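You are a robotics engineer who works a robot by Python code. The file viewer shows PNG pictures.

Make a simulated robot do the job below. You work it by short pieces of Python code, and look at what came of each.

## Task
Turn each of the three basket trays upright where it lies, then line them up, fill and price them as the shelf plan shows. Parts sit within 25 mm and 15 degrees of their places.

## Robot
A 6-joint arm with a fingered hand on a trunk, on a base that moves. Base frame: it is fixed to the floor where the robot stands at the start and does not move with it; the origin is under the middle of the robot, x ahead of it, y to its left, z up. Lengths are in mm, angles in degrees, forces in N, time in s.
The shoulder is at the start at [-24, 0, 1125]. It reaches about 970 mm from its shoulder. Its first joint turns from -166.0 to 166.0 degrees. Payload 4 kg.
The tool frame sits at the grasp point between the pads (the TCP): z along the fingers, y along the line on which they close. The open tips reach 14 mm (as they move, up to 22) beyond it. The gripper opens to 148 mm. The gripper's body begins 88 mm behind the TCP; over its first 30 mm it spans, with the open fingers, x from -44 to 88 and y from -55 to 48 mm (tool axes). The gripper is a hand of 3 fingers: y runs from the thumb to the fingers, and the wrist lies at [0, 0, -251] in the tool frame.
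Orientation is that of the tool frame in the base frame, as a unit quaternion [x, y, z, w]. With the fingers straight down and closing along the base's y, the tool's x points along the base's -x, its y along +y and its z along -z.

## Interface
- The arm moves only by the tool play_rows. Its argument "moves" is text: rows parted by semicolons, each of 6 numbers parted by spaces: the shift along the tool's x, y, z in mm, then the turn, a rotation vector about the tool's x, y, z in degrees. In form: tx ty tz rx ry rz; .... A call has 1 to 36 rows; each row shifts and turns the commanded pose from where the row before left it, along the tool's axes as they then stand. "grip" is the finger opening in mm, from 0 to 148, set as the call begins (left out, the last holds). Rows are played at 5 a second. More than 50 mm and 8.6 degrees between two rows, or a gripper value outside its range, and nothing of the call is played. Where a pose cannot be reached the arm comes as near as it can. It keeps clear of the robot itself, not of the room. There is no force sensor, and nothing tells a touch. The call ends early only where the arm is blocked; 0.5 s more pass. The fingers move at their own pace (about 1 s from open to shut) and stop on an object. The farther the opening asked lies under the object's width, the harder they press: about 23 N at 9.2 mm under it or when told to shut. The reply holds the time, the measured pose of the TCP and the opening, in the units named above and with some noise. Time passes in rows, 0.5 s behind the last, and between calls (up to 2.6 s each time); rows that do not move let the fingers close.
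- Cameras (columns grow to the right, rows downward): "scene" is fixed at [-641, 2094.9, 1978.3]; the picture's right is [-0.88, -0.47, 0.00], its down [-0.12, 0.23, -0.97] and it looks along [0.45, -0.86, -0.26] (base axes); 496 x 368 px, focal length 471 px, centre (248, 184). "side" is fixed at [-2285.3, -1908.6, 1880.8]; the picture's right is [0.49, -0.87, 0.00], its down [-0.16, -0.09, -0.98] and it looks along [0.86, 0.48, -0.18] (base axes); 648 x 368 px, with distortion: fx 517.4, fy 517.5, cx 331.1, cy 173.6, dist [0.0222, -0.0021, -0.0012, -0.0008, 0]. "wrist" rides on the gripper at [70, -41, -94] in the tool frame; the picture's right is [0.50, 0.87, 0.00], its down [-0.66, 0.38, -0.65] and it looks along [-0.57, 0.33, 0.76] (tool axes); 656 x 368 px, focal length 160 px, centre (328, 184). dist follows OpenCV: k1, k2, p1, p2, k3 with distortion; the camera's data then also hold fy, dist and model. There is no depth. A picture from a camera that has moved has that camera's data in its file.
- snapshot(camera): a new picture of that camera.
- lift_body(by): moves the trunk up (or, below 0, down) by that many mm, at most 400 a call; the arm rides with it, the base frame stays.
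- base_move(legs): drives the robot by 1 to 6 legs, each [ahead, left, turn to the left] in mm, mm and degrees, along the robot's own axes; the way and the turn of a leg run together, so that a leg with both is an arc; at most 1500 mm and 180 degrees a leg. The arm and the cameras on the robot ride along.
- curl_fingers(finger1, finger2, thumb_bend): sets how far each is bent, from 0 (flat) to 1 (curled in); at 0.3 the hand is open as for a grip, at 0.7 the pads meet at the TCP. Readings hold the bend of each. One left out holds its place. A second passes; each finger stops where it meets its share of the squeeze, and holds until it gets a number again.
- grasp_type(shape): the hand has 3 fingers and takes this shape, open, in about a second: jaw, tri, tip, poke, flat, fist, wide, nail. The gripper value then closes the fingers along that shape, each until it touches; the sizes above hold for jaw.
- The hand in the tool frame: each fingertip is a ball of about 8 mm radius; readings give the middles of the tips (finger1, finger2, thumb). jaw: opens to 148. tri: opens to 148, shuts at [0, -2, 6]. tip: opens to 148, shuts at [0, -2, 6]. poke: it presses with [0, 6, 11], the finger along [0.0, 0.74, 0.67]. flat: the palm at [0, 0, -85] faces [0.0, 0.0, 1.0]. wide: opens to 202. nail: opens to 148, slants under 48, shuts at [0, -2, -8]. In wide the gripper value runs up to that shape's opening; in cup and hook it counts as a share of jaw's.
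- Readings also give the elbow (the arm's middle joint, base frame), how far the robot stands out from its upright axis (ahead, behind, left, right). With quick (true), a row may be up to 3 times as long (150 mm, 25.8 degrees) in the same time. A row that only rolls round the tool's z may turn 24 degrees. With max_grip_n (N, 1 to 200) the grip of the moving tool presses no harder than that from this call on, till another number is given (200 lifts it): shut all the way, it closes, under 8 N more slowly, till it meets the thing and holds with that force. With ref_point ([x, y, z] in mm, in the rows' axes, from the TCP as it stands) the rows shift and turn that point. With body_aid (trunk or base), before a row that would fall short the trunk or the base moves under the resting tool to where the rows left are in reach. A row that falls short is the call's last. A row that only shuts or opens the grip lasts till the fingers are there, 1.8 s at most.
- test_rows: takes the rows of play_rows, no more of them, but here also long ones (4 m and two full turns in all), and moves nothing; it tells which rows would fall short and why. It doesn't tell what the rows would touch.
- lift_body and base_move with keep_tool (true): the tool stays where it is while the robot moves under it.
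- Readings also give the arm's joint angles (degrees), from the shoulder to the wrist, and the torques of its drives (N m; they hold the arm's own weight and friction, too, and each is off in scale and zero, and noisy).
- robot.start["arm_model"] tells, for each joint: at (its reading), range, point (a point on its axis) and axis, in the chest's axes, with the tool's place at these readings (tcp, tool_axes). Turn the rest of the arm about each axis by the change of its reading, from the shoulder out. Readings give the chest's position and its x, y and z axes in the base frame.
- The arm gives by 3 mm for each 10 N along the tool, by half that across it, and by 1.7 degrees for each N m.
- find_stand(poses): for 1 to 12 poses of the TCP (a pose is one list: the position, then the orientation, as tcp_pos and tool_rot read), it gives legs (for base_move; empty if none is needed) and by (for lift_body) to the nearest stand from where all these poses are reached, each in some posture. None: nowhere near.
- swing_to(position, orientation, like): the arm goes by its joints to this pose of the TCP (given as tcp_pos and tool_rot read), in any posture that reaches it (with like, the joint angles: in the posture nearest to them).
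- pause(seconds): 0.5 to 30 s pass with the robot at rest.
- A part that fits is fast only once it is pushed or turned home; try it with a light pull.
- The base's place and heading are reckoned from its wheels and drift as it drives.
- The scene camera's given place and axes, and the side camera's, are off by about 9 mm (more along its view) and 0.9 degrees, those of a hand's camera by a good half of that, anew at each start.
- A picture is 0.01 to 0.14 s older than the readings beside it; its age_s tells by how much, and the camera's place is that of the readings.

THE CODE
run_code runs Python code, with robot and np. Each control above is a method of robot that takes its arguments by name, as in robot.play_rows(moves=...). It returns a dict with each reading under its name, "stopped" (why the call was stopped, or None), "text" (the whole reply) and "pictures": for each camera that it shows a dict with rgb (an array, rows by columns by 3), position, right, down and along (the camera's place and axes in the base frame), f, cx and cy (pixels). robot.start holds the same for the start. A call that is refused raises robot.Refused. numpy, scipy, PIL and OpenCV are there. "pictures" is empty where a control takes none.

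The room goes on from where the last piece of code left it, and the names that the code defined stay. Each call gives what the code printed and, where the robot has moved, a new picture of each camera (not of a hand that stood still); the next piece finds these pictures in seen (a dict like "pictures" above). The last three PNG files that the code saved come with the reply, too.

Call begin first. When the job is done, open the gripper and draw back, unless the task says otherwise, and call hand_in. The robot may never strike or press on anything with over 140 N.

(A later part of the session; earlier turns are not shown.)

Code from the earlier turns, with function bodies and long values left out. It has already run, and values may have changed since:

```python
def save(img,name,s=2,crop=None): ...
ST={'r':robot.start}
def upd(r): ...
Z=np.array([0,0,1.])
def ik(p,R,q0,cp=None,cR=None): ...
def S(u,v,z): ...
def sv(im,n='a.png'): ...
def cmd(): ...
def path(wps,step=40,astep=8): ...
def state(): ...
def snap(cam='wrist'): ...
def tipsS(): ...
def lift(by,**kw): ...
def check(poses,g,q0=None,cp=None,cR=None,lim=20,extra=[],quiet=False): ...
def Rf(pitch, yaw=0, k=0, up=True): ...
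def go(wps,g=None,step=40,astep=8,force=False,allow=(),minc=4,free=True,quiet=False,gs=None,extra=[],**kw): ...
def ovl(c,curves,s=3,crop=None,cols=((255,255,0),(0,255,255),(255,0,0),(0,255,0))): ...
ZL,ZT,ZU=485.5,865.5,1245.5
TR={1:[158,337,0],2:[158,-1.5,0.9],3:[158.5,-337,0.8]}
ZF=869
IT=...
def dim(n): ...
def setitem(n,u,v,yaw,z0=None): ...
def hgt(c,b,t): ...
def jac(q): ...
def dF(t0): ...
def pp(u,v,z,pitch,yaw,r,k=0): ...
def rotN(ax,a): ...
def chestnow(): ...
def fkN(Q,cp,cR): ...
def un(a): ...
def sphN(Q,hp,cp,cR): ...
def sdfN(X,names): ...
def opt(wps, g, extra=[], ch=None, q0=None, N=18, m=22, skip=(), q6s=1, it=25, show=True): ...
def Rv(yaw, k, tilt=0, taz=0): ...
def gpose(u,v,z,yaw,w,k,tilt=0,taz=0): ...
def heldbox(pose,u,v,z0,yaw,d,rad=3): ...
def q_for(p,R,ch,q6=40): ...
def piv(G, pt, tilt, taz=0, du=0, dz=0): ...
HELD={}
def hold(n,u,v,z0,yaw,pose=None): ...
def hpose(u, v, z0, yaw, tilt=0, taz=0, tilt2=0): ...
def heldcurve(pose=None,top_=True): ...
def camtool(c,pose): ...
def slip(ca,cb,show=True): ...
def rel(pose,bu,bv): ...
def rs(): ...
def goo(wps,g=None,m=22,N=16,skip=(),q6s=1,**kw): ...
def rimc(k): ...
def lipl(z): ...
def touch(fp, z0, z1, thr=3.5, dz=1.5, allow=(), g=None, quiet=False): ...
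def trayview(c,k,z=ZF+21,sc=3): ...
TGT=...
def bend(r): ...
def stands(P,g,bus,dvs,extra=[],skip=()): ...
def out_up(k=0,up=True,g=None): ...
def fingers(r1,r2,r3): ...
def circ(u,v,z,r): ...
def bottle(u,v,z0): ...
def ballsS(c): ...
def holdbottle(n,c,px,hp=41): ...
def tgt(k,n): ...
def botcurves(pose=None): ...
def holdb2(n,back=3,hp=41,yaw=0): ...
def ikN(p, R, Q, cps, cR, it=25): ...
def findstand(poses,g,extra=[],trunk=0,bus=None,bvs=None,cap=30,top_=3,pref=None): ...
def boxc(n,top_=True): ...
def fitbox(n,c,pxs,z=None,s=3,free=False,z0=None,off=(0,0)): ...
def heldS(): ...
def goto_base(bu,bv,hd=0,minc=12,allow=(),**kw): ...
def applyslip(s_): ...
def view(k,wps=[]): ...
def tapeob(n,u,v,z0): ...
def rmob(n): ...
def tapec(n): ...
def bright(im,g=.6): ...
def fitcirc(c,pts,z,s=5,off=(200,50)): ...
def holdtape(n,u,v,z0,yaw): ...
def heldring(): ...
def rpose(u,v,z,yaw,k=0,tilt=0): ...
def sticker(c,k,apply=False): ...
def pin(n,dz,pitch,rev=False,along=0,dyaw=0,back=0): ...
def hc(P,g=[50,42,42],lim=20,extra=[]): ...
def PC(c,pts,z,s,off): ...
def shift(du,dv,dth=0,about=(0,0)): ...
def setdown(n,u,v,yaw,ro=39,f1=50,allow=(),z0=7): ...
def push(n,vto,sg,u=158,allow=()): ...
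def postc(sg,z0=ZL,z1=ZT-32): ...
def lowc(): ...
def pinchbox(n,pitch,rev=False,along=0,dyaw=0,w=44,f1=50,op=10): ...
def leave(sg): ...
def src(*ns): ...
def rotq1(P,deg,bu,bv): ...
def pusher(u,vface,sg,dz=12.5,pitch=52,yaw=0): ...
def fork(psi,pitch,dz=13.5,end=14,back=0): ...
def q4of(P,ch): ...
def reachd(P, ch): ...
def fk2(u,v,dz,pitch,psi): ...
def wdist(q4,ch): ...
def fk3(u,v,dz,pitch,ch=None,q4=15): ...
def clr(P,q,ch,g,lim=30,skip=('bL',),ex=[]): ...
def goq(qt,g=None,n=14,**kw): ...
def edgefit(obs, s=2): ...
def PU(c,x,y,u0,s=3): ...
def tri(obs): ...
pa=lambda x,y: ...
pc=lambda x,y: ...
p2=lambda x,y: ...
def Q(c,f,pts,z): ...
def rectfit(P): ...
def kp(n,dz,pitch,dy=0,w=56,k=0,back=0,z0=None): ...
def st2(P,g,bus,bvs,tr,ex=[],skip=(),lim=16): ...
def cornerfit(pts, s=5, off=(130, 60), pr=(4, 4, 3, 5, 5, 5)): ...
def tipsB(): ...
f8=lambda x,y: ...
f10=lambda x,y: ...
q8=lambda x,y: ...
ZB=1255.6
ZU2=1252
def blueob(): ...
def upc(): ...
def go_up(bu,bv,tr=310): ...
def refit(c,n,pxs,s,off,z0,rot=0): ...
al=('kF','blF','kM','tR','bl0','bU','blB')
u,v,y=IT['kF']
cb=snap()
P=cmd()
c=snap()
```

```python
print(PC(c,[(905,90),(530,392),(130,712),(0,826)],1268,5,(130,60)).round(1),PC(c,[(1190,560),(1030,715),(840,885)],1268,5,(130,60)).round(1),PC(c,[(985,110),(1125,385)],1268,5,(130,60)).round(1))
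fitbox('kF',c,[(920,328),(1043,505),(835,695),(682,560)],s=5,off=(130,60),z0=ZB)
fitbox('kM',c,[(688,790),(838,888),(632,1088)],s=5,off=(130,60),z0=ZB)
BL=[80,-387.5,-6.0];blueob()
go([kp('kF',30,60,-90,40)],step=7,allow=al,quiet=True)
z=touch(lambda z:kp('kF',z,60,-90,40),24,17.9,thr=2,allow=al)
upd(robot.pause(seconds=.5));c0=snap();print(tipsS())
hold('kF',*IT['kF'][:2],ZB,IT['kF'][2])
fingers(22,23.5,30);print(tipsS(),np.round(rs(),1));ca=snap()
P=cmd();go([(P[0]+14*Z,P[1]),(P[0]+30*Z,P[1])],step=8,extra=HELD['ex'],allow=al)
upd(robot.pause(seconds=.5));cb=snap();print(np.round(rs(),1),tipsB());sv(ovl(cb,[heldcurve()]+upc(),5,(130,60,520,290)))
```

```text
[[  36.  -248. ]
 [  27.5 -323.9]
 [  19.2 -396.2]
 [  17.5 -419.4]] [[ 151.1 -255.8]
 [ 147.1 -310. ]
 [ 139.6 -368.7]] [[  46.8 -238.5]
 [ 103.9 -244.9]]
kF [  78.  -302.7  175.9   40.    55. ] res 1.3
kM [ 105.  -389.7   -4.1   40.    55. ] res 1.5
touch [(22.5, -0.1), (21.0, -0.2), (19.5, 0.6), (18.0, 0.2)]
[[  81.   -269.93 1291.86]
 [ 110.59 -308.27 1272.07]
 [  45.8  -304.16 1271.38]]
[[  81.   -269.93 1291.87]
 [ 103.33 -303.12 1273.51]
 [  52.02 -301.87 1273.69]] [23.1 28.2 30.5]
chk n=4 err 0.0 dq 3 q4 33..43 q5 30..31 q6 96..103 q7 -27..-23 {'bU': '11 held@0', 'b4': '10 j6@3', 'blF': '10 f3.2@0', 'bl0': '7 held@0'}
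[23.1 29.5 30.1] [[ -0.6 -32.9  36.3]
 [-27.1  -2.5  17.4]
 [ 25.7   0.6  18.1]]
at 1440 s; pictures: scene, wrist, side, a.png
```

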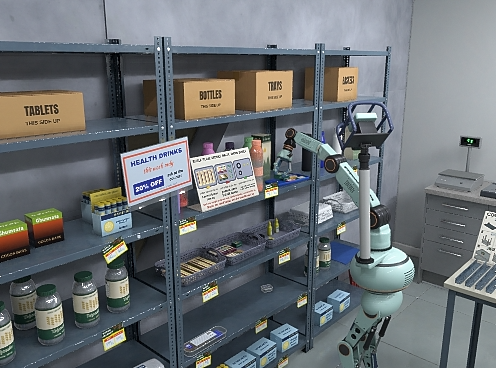

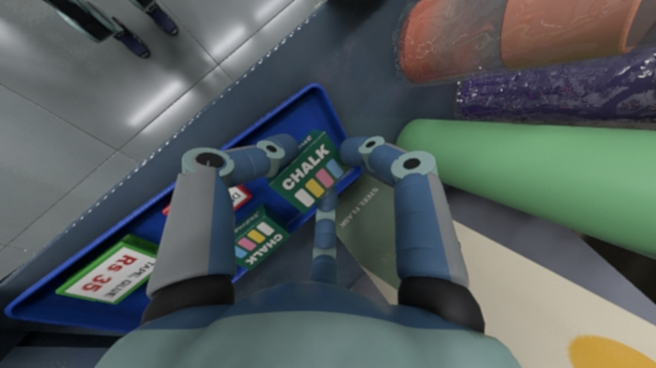

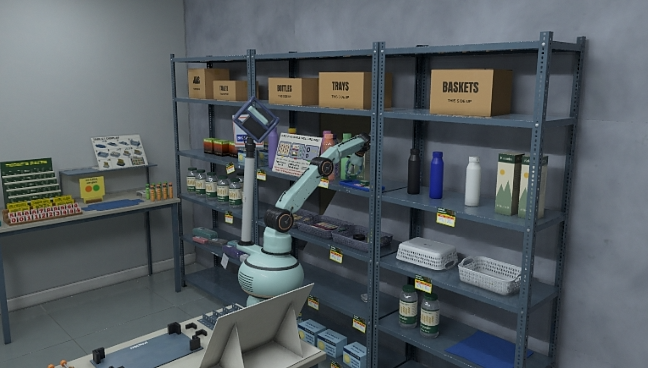

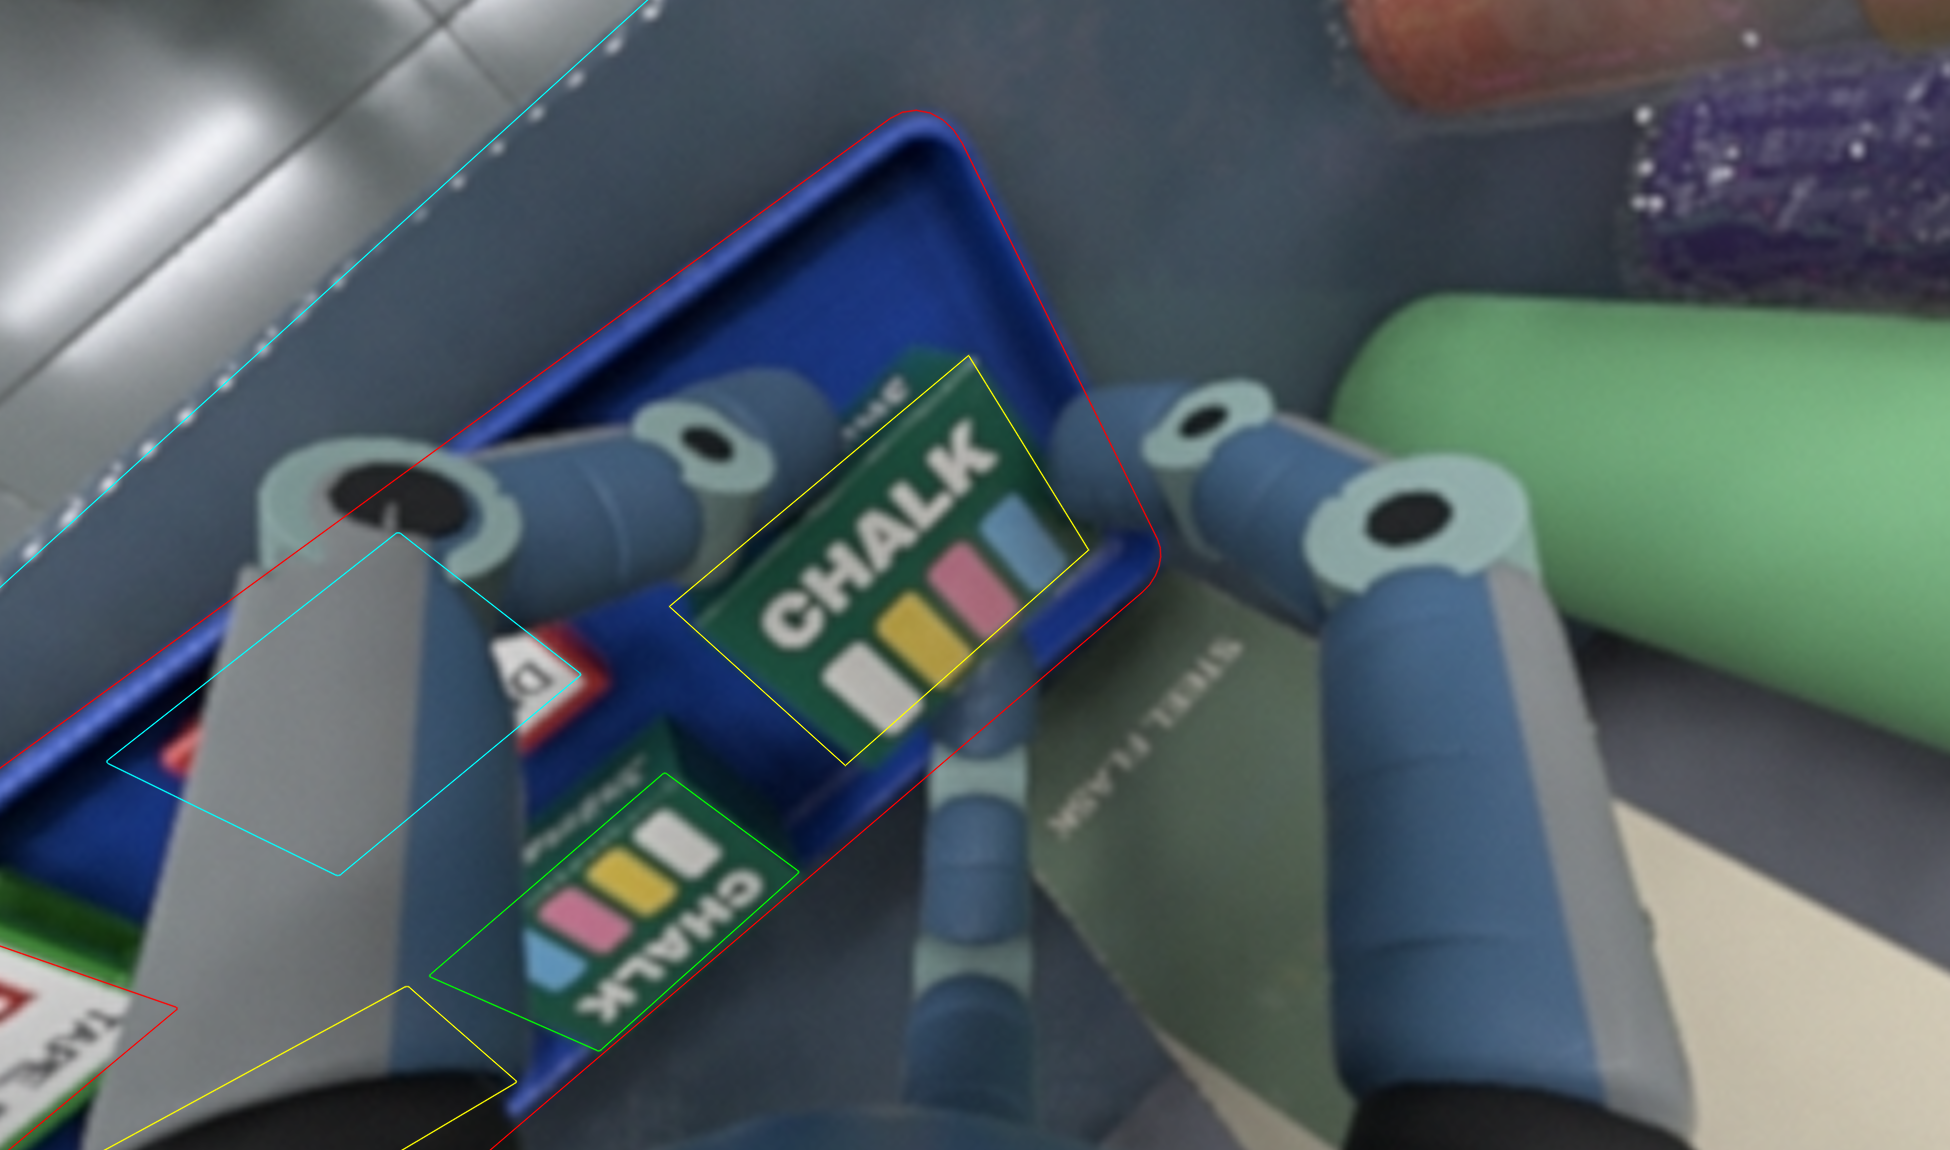

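```python
applyslip(np.array([-2.3,0,0,0,0,0]))
goo([hpose(50,-315,ZB+36,140),hpose(-15,-340,ZB+42,100)],N=12,m=14,step=20)
state()
goto_base(-592,-365)
goo([hpose(-85,-365,ZB+45,90)],N=4)
goto_base(-590,-20)
r=lift(-310);print(r['stopped']);state();print(heldS())
upd(robot.pause(seconds=.5));c=snap()
sv(ovl(c,[heldcurve(),rimc(2),rimc(3),lipl(ZT),boxc('pastel'),boxc('pens'),boxc('kL')],3))
```

```text
opt {'b4': '10 j6@0.0', 'blF': '13 held@5.5'} q [ -3.  -1.  33.   5.  56. -24.] [  4.  38.  91.  31. 102.  50.]
t 1443.7 tcpS [  -6.15 -339.09 1329.6 ] z [0.49, 0.09, -0.87] y [0.58, -0.78, 0.25] gap 31.2 q [-2.1 -1.3 91.   5.3 55.9 49.3] trunk -310.0
base [-593.33 -367.74   -0.98]
opt {} q [-2. -2. 91. -0. 56. 50.] [-2. -1. 91.  5. 56. 61.]
base [-585.26  -22.56   -0.38]
None
t 1453.9 tcpS [ -71.23  -12.7  1020.7 ] z [0.49, 0.01, -0.87] y [0.45, -0.86, 0.24] gap 31.2 q [ -2.1 -10.8  90.5  -0.9  56.9  60.7] trunk 0.0
[-81.08 -14.75 990.32  90.94]
at 1454 s; pictures: scene, wrist, side, a.png
```

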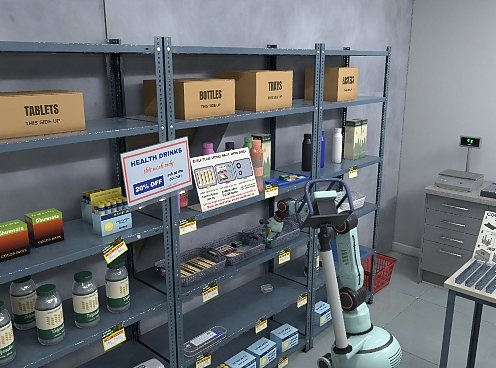

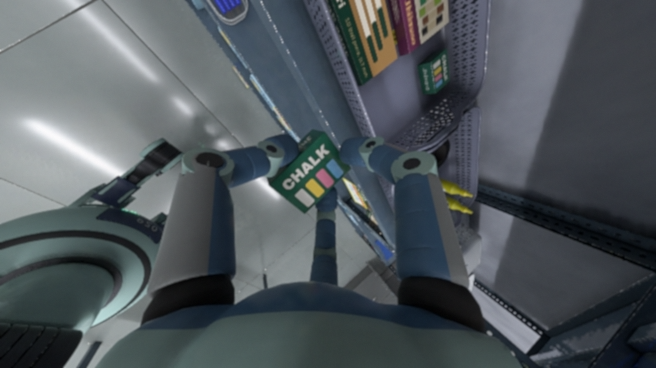

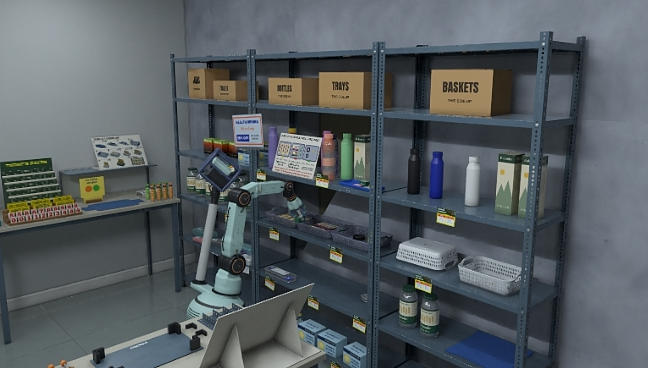

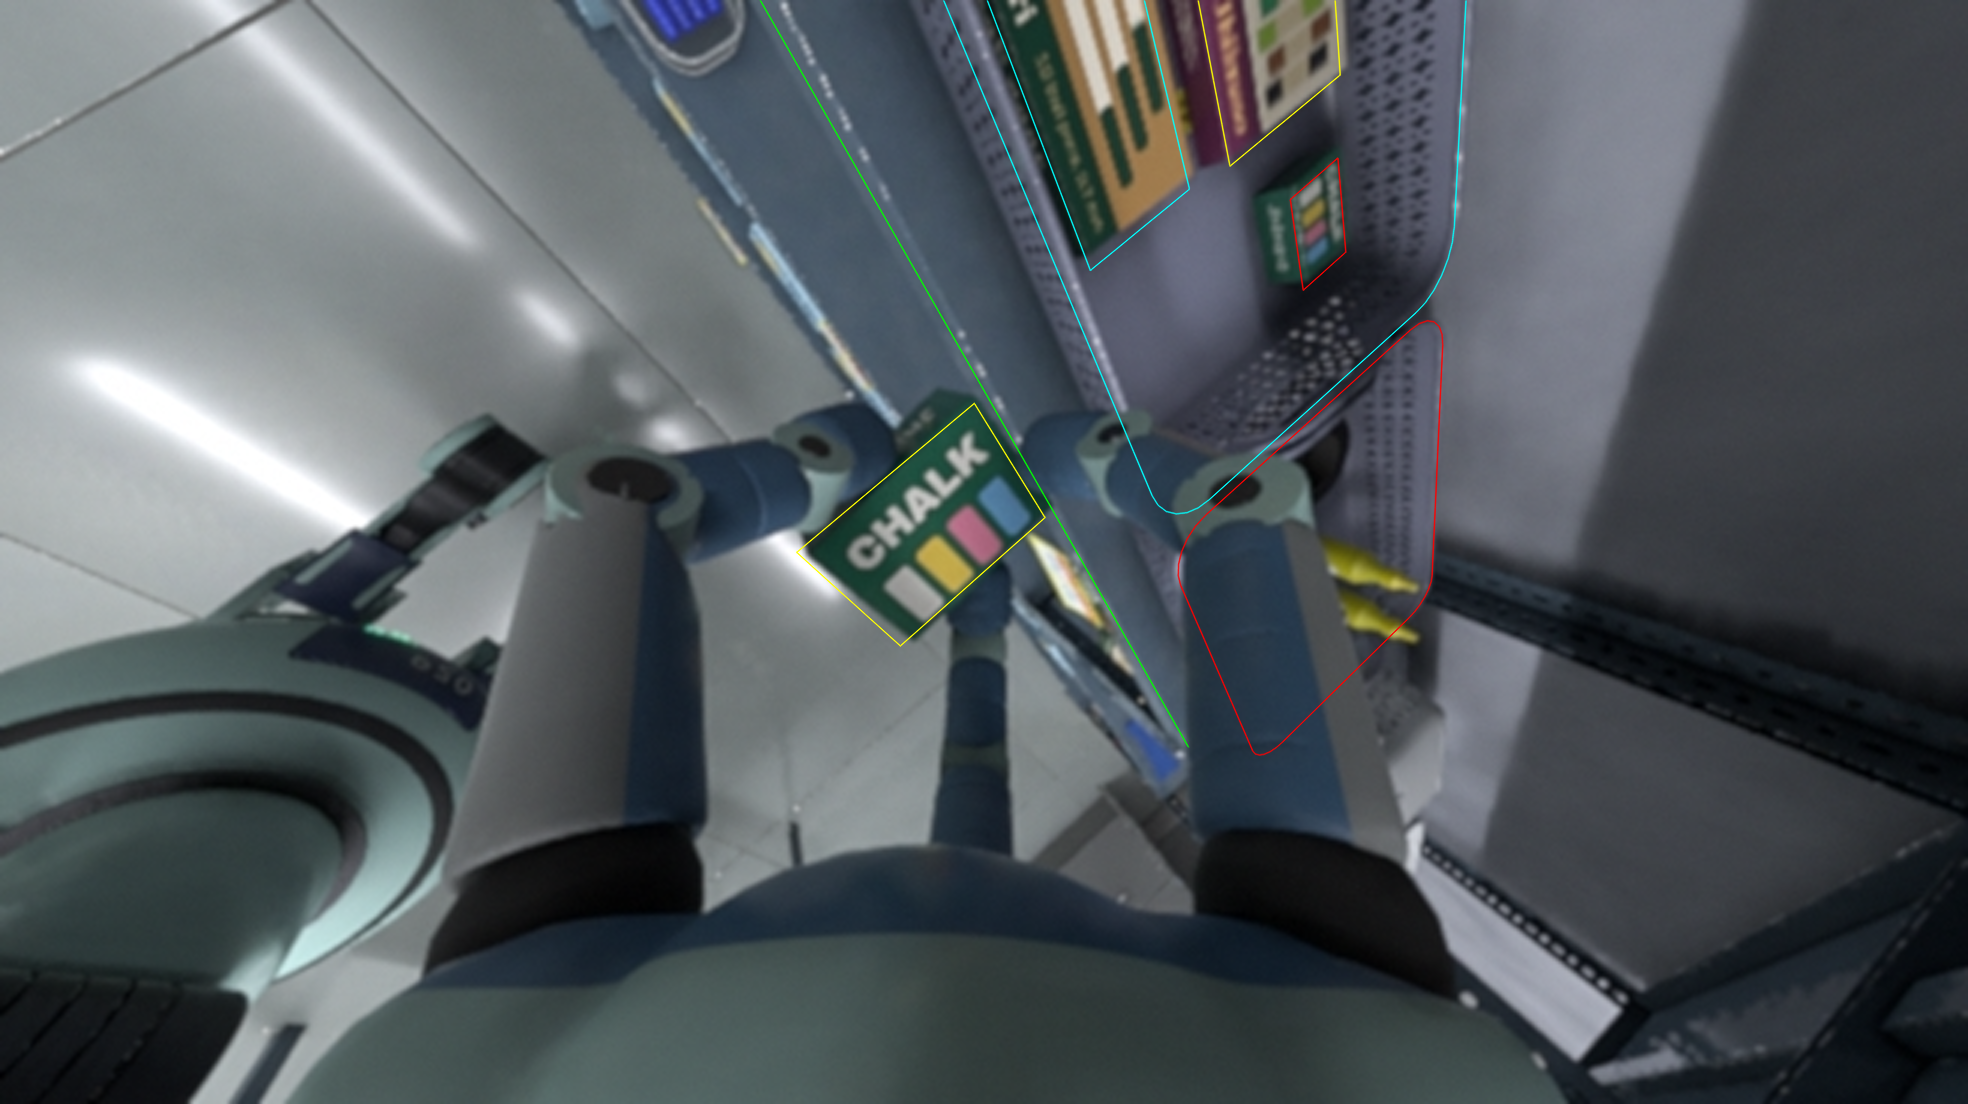

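```python
shift(3,7)
go([hpose(-85,heldS()[1]-20,955,90,tilt=12)],extra=HELD['ex'],quiet=True)
goto_base(-480,-10)
goo([hpose(95,-60,940,85,tilt=10),hpose(135,-80,ZF+48,45),hpose(140,-88,ZF+36,0)],N=18,m=14,step=20,astep=6,quiet=False)
upd(robot.pause(seconds=.5));c=snap();state()
for u in (144,148,152): print(u,hc(hpose(u,-90,ZF+1.5,0),[22,35,35],12))
sv(ovl(c,[heldcurve(),rimc(2),rimc(3),boxc('pastel'),boxc('pens'),boxc('kL')],3))
```

```text
base [-484.21  -13.08   -0.78]
opt {'bU': '11 j6@17.0', 't2F2': '13 held@3.5', 'pens': '13 held@8.0'} q [ -5. -18.  36. -31.  32.  57.] [  1.  34. 110.   2.  97. 150.]
chk n=26 err 0.0 dq 6 q4 36..110 q5 -31..2 q6 32..97 q7 57..150 {'bT': '20 held@11', 'bU': '11 j6@25', 't2F2': '13 held@2', 'pens': '13 held@7'}
t 1462.8 tcpS [141.36 -98.04 935.9 ] z [0.0, -0.5, -0.87] y [-0.86, -0.44, 0.25] gap 31.2 q [ -5.2  33.2  36.7 -31.6  97.1 150.3] trunk -2.0
144 {'kL': (6, 'f3.1')}
148 {'kL': (3, 'f3.1')}
152 {'kL': (-1, 'f3.1')}
at 1463 s; pictures: scene, wrist, side, a.png
```

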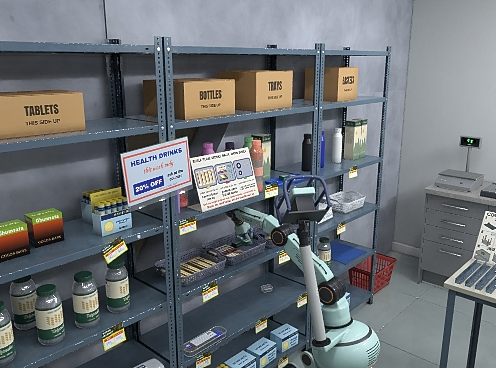

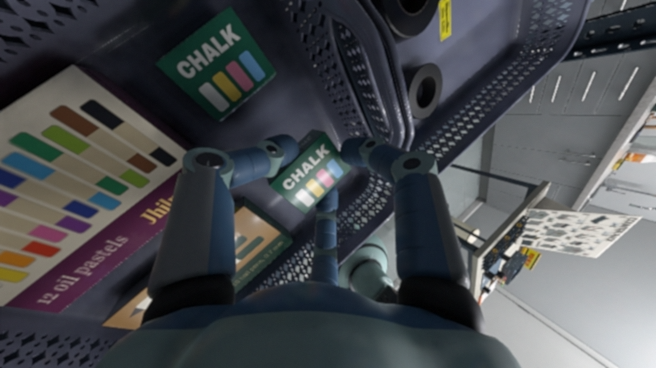

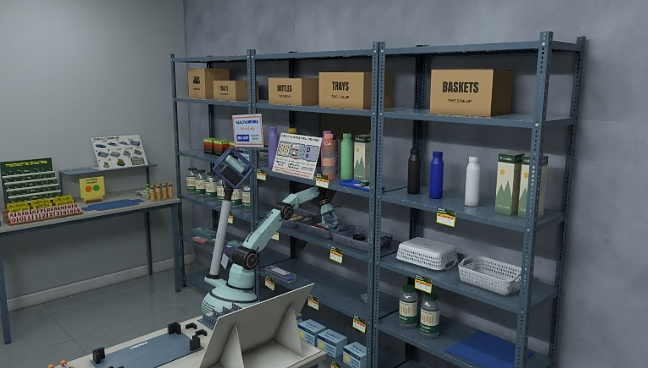

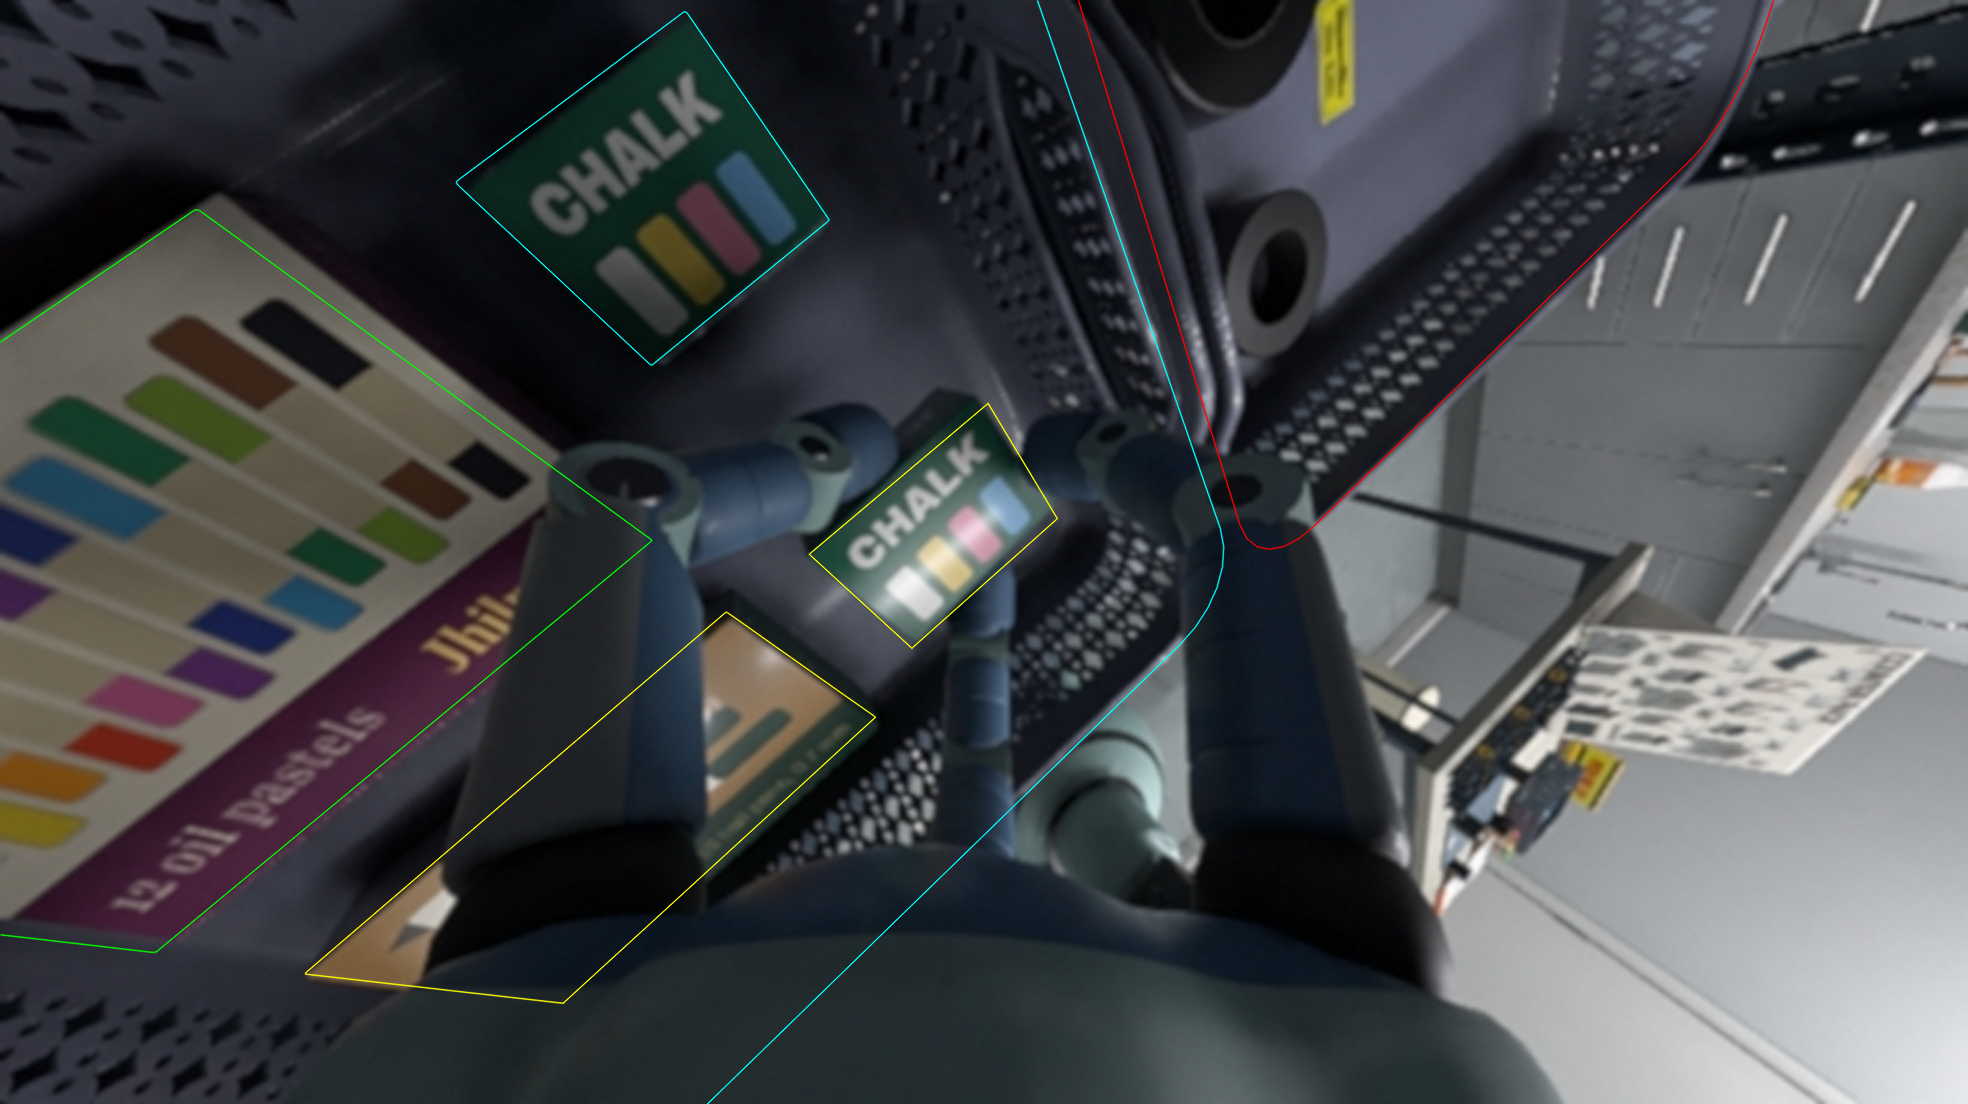

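```python
import inspect
state();print(IT);print(TGT[1] if 1 in TGT else TGT);print(TR)
c=snap()
save(ovl(c,[rimc(1),boxc('kL'),boxc('pastel'),boxc('pens'),heldcurve()],s=2),'a') if False else None
```

```text
t 1462.8 tcpS [141.36 -98.04 935.9 ] z [0.0, -0.5, -0.87] y [-0.86, -0.44, 0.25] gap 31.2 q [ -5.2  33.2  36.7 -31.6  97.1 150.3] trunk -2.0
{'pA': [160, 451.5, 0], 'pB': [157.5, 222.5, 0], 'pC': [158, 339.5, 0], 'pD': [155.5, 266.5, -0.3], 'pE': [162, 404.5, 0], 'pastel': [217, 50, 1], 'pens': [108.5, 51, 0.9], 'tapeW': [np.float64(207.51777357672506), np.float64(-266.3087143023914), 0], 'tapeS': [np.float64(107.5275211757946), np.float64(-267.704932336306), 0], 'g1': [np.float64(203.97579964834947), np.float64(-442.38929379040303), 0], 'g2': [np.float64(201.98448484427016), np.float64(-371.3962145857424), 0], 'clearS': [197, -354, -22], 'clearB': [58, 352, 0], 'kL': [226.7, -88.7, 1.8], 'kM': [np.float64(105.01451327495168), np.float64(-389.73358291065057), np.float64(-4.142781650112468)], 'kF': [np.float64(78.00992565573917), np.float64(-302.67888778258407), np.float64(175.8661977416887)], 'tY': [np.float64(96.5), np.float64(-463.9), np.float64(-20.4)], 'tR': [np.float64(46.5), np.float64(-385.8), np.float64(-4.4)], 'tG': [np.float64(39.5), np.float64(-476.1), np.float64(-4.2)]}
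{'p-2': (0, -112, 45, 180), 'p-1': (0, -56, 45, 180), 'p0': (0, 0, 45, 180), 'p1': (0, 56, 45, 180), 'p2': (0, 112, 45, 180)}
{1: [158, 337, 0], 2: [159.5, -1.5, 0.9], 3: [158.5, -337, 0.8]}
at 1463 s; pictures: none, as the robot has not moved
```

```python
c=snap()
sv(ovl(c,[rimc(2),boxc('kL'),heldcurve(),boxc('pens'),boxc('pastel')],s=2.5))
print(TGT[2])
for u in (144,146,148,150): print(u,hc(hpose(u,-90,ZF+1.5,0),rs(),extra=HELD['ex']))
```

```text
{'pastel': (52, 49.5, 153, 87), 'pens': (-53, 49.5, 148, 73), 'c1': (65, -91, 55, 40), 'c2': (0, -91, 55, 40), 'c3': (-65, -91, 55, 40)}
144 {'bT': (5, 'held'), 't2R1': (15, 'f1.2'), 't2R2': (17, 'f1.2'), 'kL': (10, 'f3.1')}
146 {'bT': (5, 'held'), 't2R1': (15, 'f1.2'), 't2R2': (17, 'f1.2'), 'kL': (8, 'f3.1')}
148 {'bT': (5, 'held'), 't2R1': (15, 'f1.2'), 't2R2': (17, 'f1.2'), 't2Rh': (20, 'f1.1'), 'kL': (6, 'f3.1')}
150 {'bT': (5, 'held'), 't2R1': (15, 'f1.2'), 't2R2': (17, 'f1.2'), 't2Rh': (20, 'f1.1'), 'kL': (4, 'f3.1')}
at 1463 s; pictures: a.png
```

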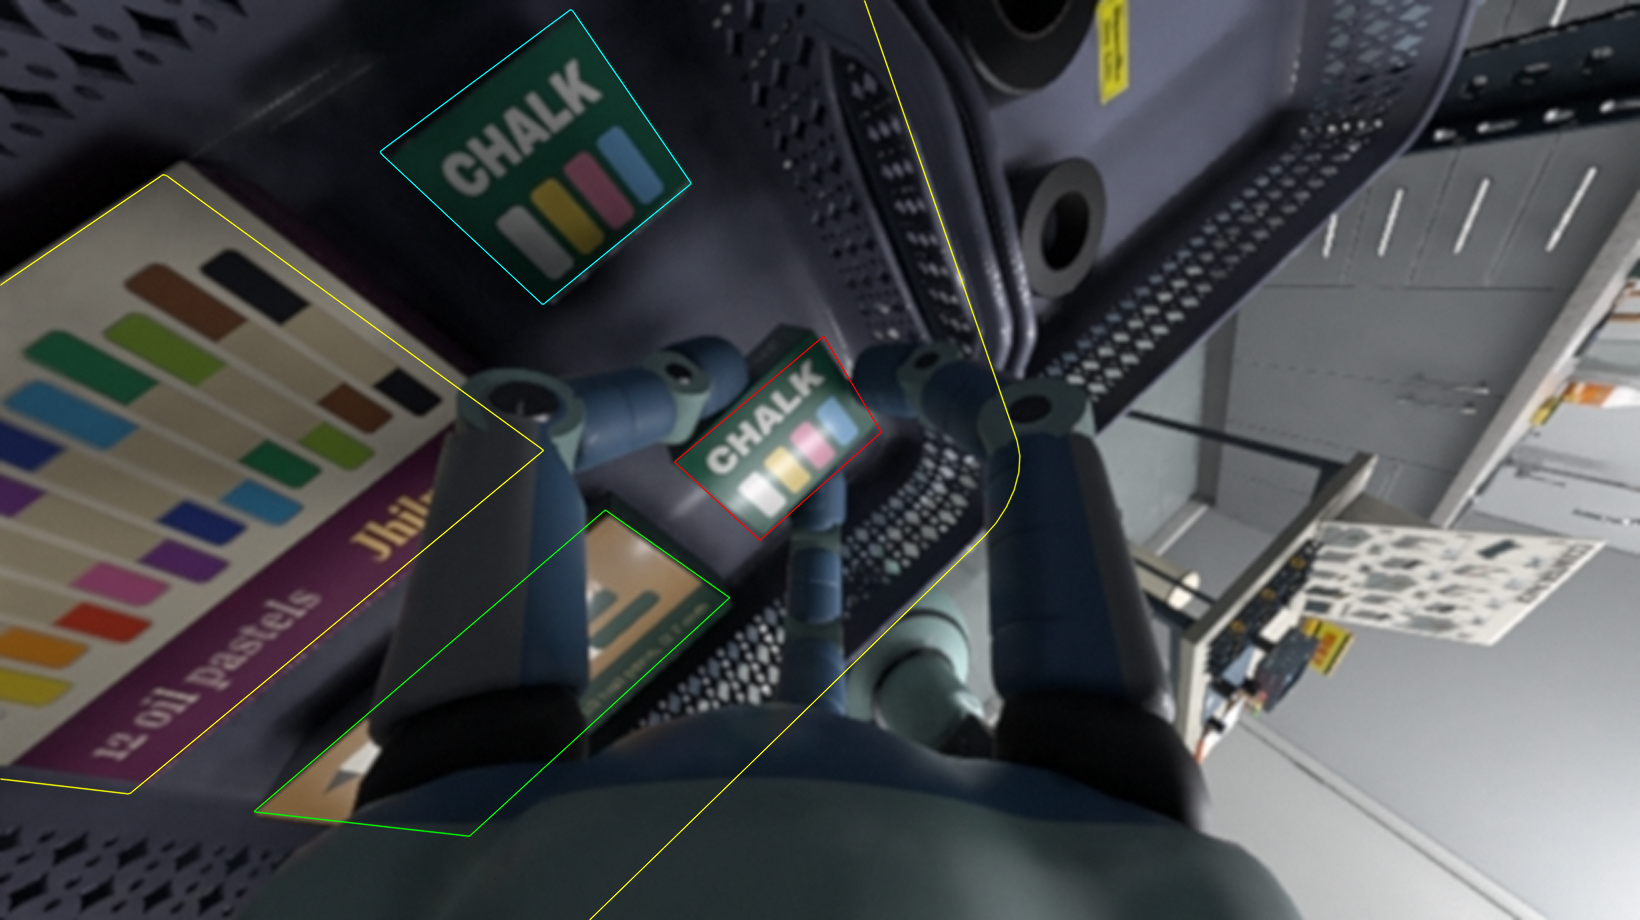

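```python
setdown('kF',149,-90,0,ro=35,f1=22,allow=('kL',))
state()
c=snap()
sv(ovl(c,[rimc(2),boxc('kL'),boxc('kF'),boxc('pens'),boxc('pastel')],s=2.5))
```

```text
chk n=3 err 0.0 dq 1 q4 37..37 q5 -32..-31 q6 95..97 q7 150..151 {'bT': '18 held@2', 'bU': '18 j6@0', 't2R2': '17 f1.2@2', 't2Rh': '19 f1.2@2', 'kL': '10 f3.2@2'}
touch [(874.5, -0.1), (873.0, -0.4), (871.5, -0.2), (870.0, -0.2), (868.5, 0.6), (867.0, 2.9)]
t 1471.1 tcpS [149.9  -97.85 926.3 ] z [-0.0, -0.5, -0.87] y [-0.87, -0.43, 0.25] gap 36.6 q [ -4.9  36.1  32.7 -31.4  98.1 149.7] trunk -2.0
at 1471 s; pictures: scene, wrist, side, a.png
```

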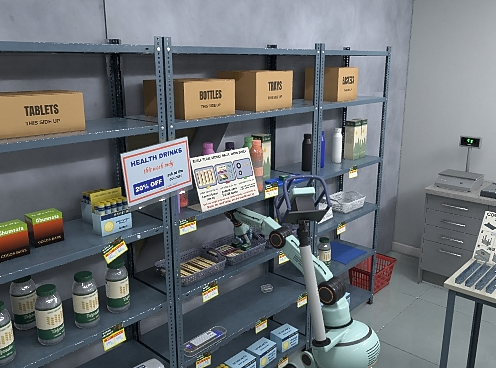

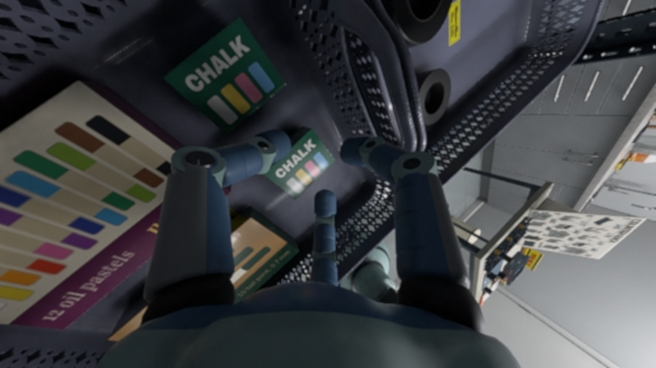

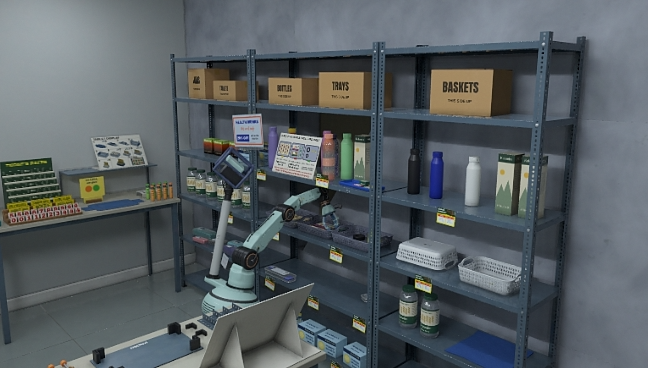

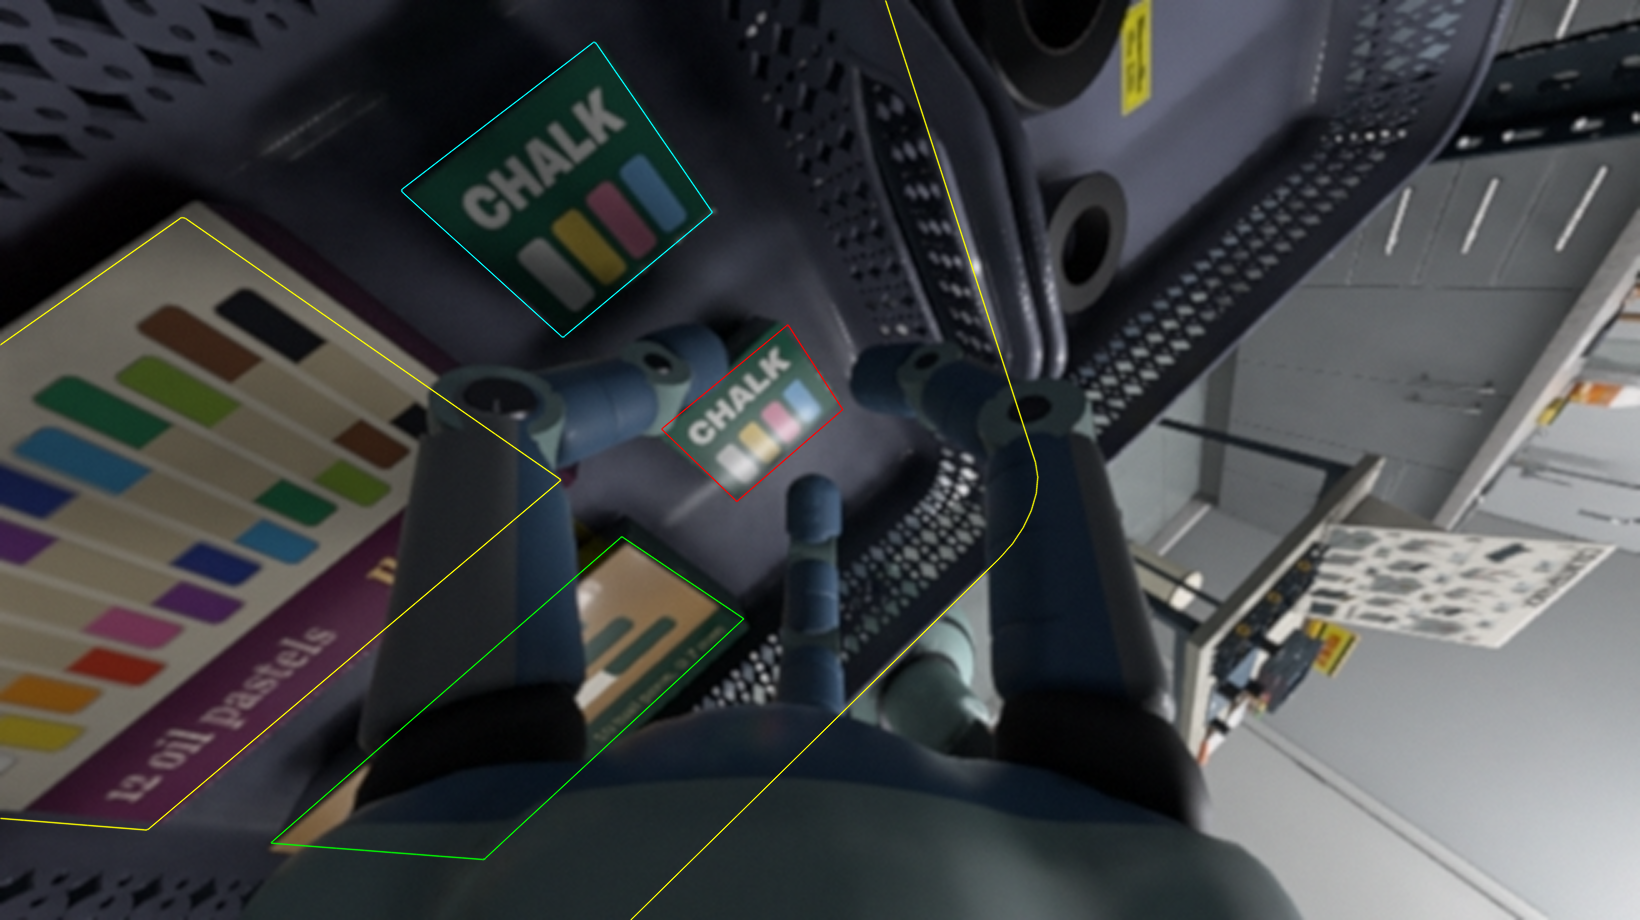

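```python
P=kp('kF',18,54,0,56,0,z0=ZF+1.5)
print(hc(P,[18,44,44]),hc(P,[18,39,39]))
for pitch in (48,52,56,60):
  for u in (149,161):
    P=pp(u,-90,ZF+1.5+18,pitch,0,39)
    q,e=ik(*P,np.array(ST['r']['joint angles']))
    print(pitch,u,hc(P,[18,44,44]),q.round(0),round(e,1))
```

```text
{'bT': (14, 'tip3'), 't2R0': (0, 'f2.2'), 't2R1': (0, 'f2.1'), 't2R2': (3, 'f2.1'), 't2Rh': (9, 'f2.0'), 't3L2': (20, 'f2.1'), 'pens': (8, 'f3.2'), 'kF': (3, 'tip3')} {'bT': (15, 'tip3'), 't2R0': (4, 'f2.2'), 't2R1': (2, 'f2.1'), 't2R2': (5, 'f2.1'), 't2Rh': (11, 'f2.0'), 'pens': (12, 'f3.2'), 'kF': (-2, 'tip3')}
48 149 {'bT': (13, 'tip3'), 't2R0': (0, 'f2.2'), 't2R1': (-1, 'f2.1'), 't2R2': (3, 'f2.1'), 't2Rh': (11, 'f2.0'), 't3L2': (20, 'f2.1'), 'pens': (8, 'f3.1'), 'kF': (3, 'tip3')} [10.  6.  0. 93. 19. 27. 37.] 0.0
48 161 {'bT': (13, 'tip3'), 't2R0': (0, 'f2.2'), 't2R1': (-1, 'f2.1'), 't2R2': (3, 'f2.1'), 't2Rh': (11, 'f2.0'), 't3L2': (19, 'f2.1'), 'pens': (8, 'f3.1'), 'kL': (16, 'tip1'), 'kF': (3, 'tip2')} [ 9.  8.  0. 90. 18. 27. 38.] 0.0
52 149 {'bT': (13, 'tip3'), 't2R0': (0, 'f2.2'), 't2R1': (0, 'f2.1'), 't2R2': (3, 'f2.1'), 't2Rh': (10, 'f2.0'), 't3L2': (20, 'f2.1'), 'pens': (8, 'f3.2'), 'kF': (3, 'tip2')} [ 9.  8.  0. 89. 15. 33. 41.] 0.0
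52 161 {'bT': (13, 'tip3'), 't2R0': (0, 'f2.2'), 't2R1': (0, 'f2.1'), 't2R2': (3, 'f2.1'), 't2Rh': (10, 'f2.0'), 't3L2': (19, 'f2.1'), 'pens': (8, 'f3.2'), 'kL': (13, 'tip1'), 'kF': (3, 'tip2')} [ 9.  9.  0. 86. 14. 34. 42.] 0.0
56 149 {'bT': (14, 'tip3'), 't2R0': (1, 'f2.2'), 't2R1': (1, 'f2.1'), 't2R2': (3, 'f2.1'), 't2Rh': (9, 'f2.0'), 't3L2': (20, 'f2.1'), 'pens': (8, 'f3.2'), 'kF': (3, 'tip3')} [ 9. 10.  0. 84. 11. 39. 44.] 0.0
56 161 {'bT': (14, 'tip3'), 't2R0': (0, 'f2.2'), 't2R1': (0, 'f2.1'), 't2R2': (2, 'f2.1'), 't2Rh': (9, 'f2.0'), 't3L2': (19, 'f2.1'), 'pens': (9, 'f3.2'), 'kL': (11, 'tip1'), 'kF': (3, 'tip2')} [ 9. 12.  0. 81. 11. 40. 45.] 0.0
60 149 {'bT': (14, 'tip3'), 't2R0': (1, 'f2.2'), 't2R1': (1, 'f2.1'), 't2R2': (3, 'f2.1'), 't2Rh': (8, 'f2.1'), 't3L2': (20, 'f2.1'), 'pens': (9, 'f3.2'), 'kL': (19, 'f1.2'), 'kF': (3, 'tip3')} [ 9. 12.  0. 79.  9. 46. 47.] 0.0
60 161 {'bT': (14, 'tip3'), 't2R0': (1, 'f2.2'), 't2R1': (0, 'f2.1'), 't2R2': (2, 'f2.1'), 't2Rh': (8, 'f2.1'), 't3L2': (19, 'f2.1'), 't3Lh': (20, 'f2.1'), 'pens': (9, 'f3.2'), 'kL': (8, 'tip1'), 'kF': (3, 'tip2')} [ 9. 14.  0. 76.  9. 47. 47.] 0.0
at 1471 s; pictures: none, as the robot has not moved
```

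```python
G=[52,20,20]
for u in (112,121,132):
    P=pp(u,-90,ZF+1.5+14,56,0,20)
    q,e=ik(*P,np.array(ST['r']['joint angles']))
    print(u,hc(P,G),q.round(0),round(e,1))
w=[pp(140,-75,ZF+70,57,-45,30),pp(112,-88,ZF+70,56,0,20)]
print(check(path(w,20,6),[22,35,35]))
```

```text
112 {'bT': (11, 'tip3'), 't2R0': (14, 'f2.1'), 't2F1': (16, 'f2.0'), 't2R1': (11, 'f2.1'), 't2F2': (9, 'f2.0'), 't2R2': (15, 'f2.1'), 'kF': (9, 'tip2')} [10.  3.  0. 95. 14. 35. 41.] 0.0
121 {'bT': (11, 'tip3'), 't2R0': (14, 'f2.1'), 't2R1': (11, 'f2.1'), 't2F2': (13, 'palm'), 't2R2': (15, 'f2.1'), 'kF': (0, 'tip2')} [10.  5.  0. 93. 13. 35. 42.] 0.0
132 {'bT': (11, 'tip3'), 't2R0': (14, 'f2.1'), 't2R1': (11, 'f2.1'), 't2F2': (15, 'palm'), 't2R2': (15, 'f2.1'), 'kF': (-11, 'tip2')} [10.  6.  0. 91. 13. 36. 42.] 0.0
chk n=16 err 0.0 dq 11 q4 33..88 q5 -32..12 q6 43..98 q7 44..150 {'bU': '2 j6@7', 't2R2': '19 f2.2@15', 'kL': '20 f3.2@0', 'kF': '13 tip2@0'}
True
at 1471 s; pictures: none, as the robot has not moved
```

```python
r=goo([pp(140,-60,ZF+58,55,-45,35),pp(118,-80,ZF+62,52,0,30)],m=14,quiet=False,step=20,astep=6)
state();fingers(52,20,20)
go([pp(112,-90,ZF+50,56,0,20)],step=10)
c=snap()
sv(ovl(c,[rimc(2),boxc('kL'),boxc('kF'),boxc('pens'),boxc('pastel')],s=2.5))
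```

```text
opt {'bU': '12 j6@3.5', 'pastel': '15 f3.2@6.0', 'pens': '13 f3.2@8.5', 'kL': '15 f3.2@0.0', 'kF': '9 tip2@0.0'} q [ -5.   1.  33. -31.  36.  43.] [  9.  36.  92.  13.  98. 150.]
chk n=26 err 0.0 dq 6 q4 33..92 q5 -31..13 q6 36..98 q7 43..150 {'bU': '12 j6@7', 'pastel': '15 f3.2@9', 'pens': '13 f3.2@12', 'kL': '17 f3.2@0', 'kF': '11 tip2@0'}
t 1476.7 tcpS [126.66 -79.83 944.5 ] z [0.62, -0.0, -0.79] y [0.39, -0.87, 0.31] gap 36.7 q [ 9.   1.  91.7 12.7 36.3 43.7] trunk -2.0
chk n=3 err 0.0 dq 1 q4 91..92 q5 13..13 q6 36..40 q7 43..44 {'t2R2': '17 f2.1@2', 'kF': '19 tip3@2'}
at 1479 s; pictures: scene, wrist, side, a.png
```

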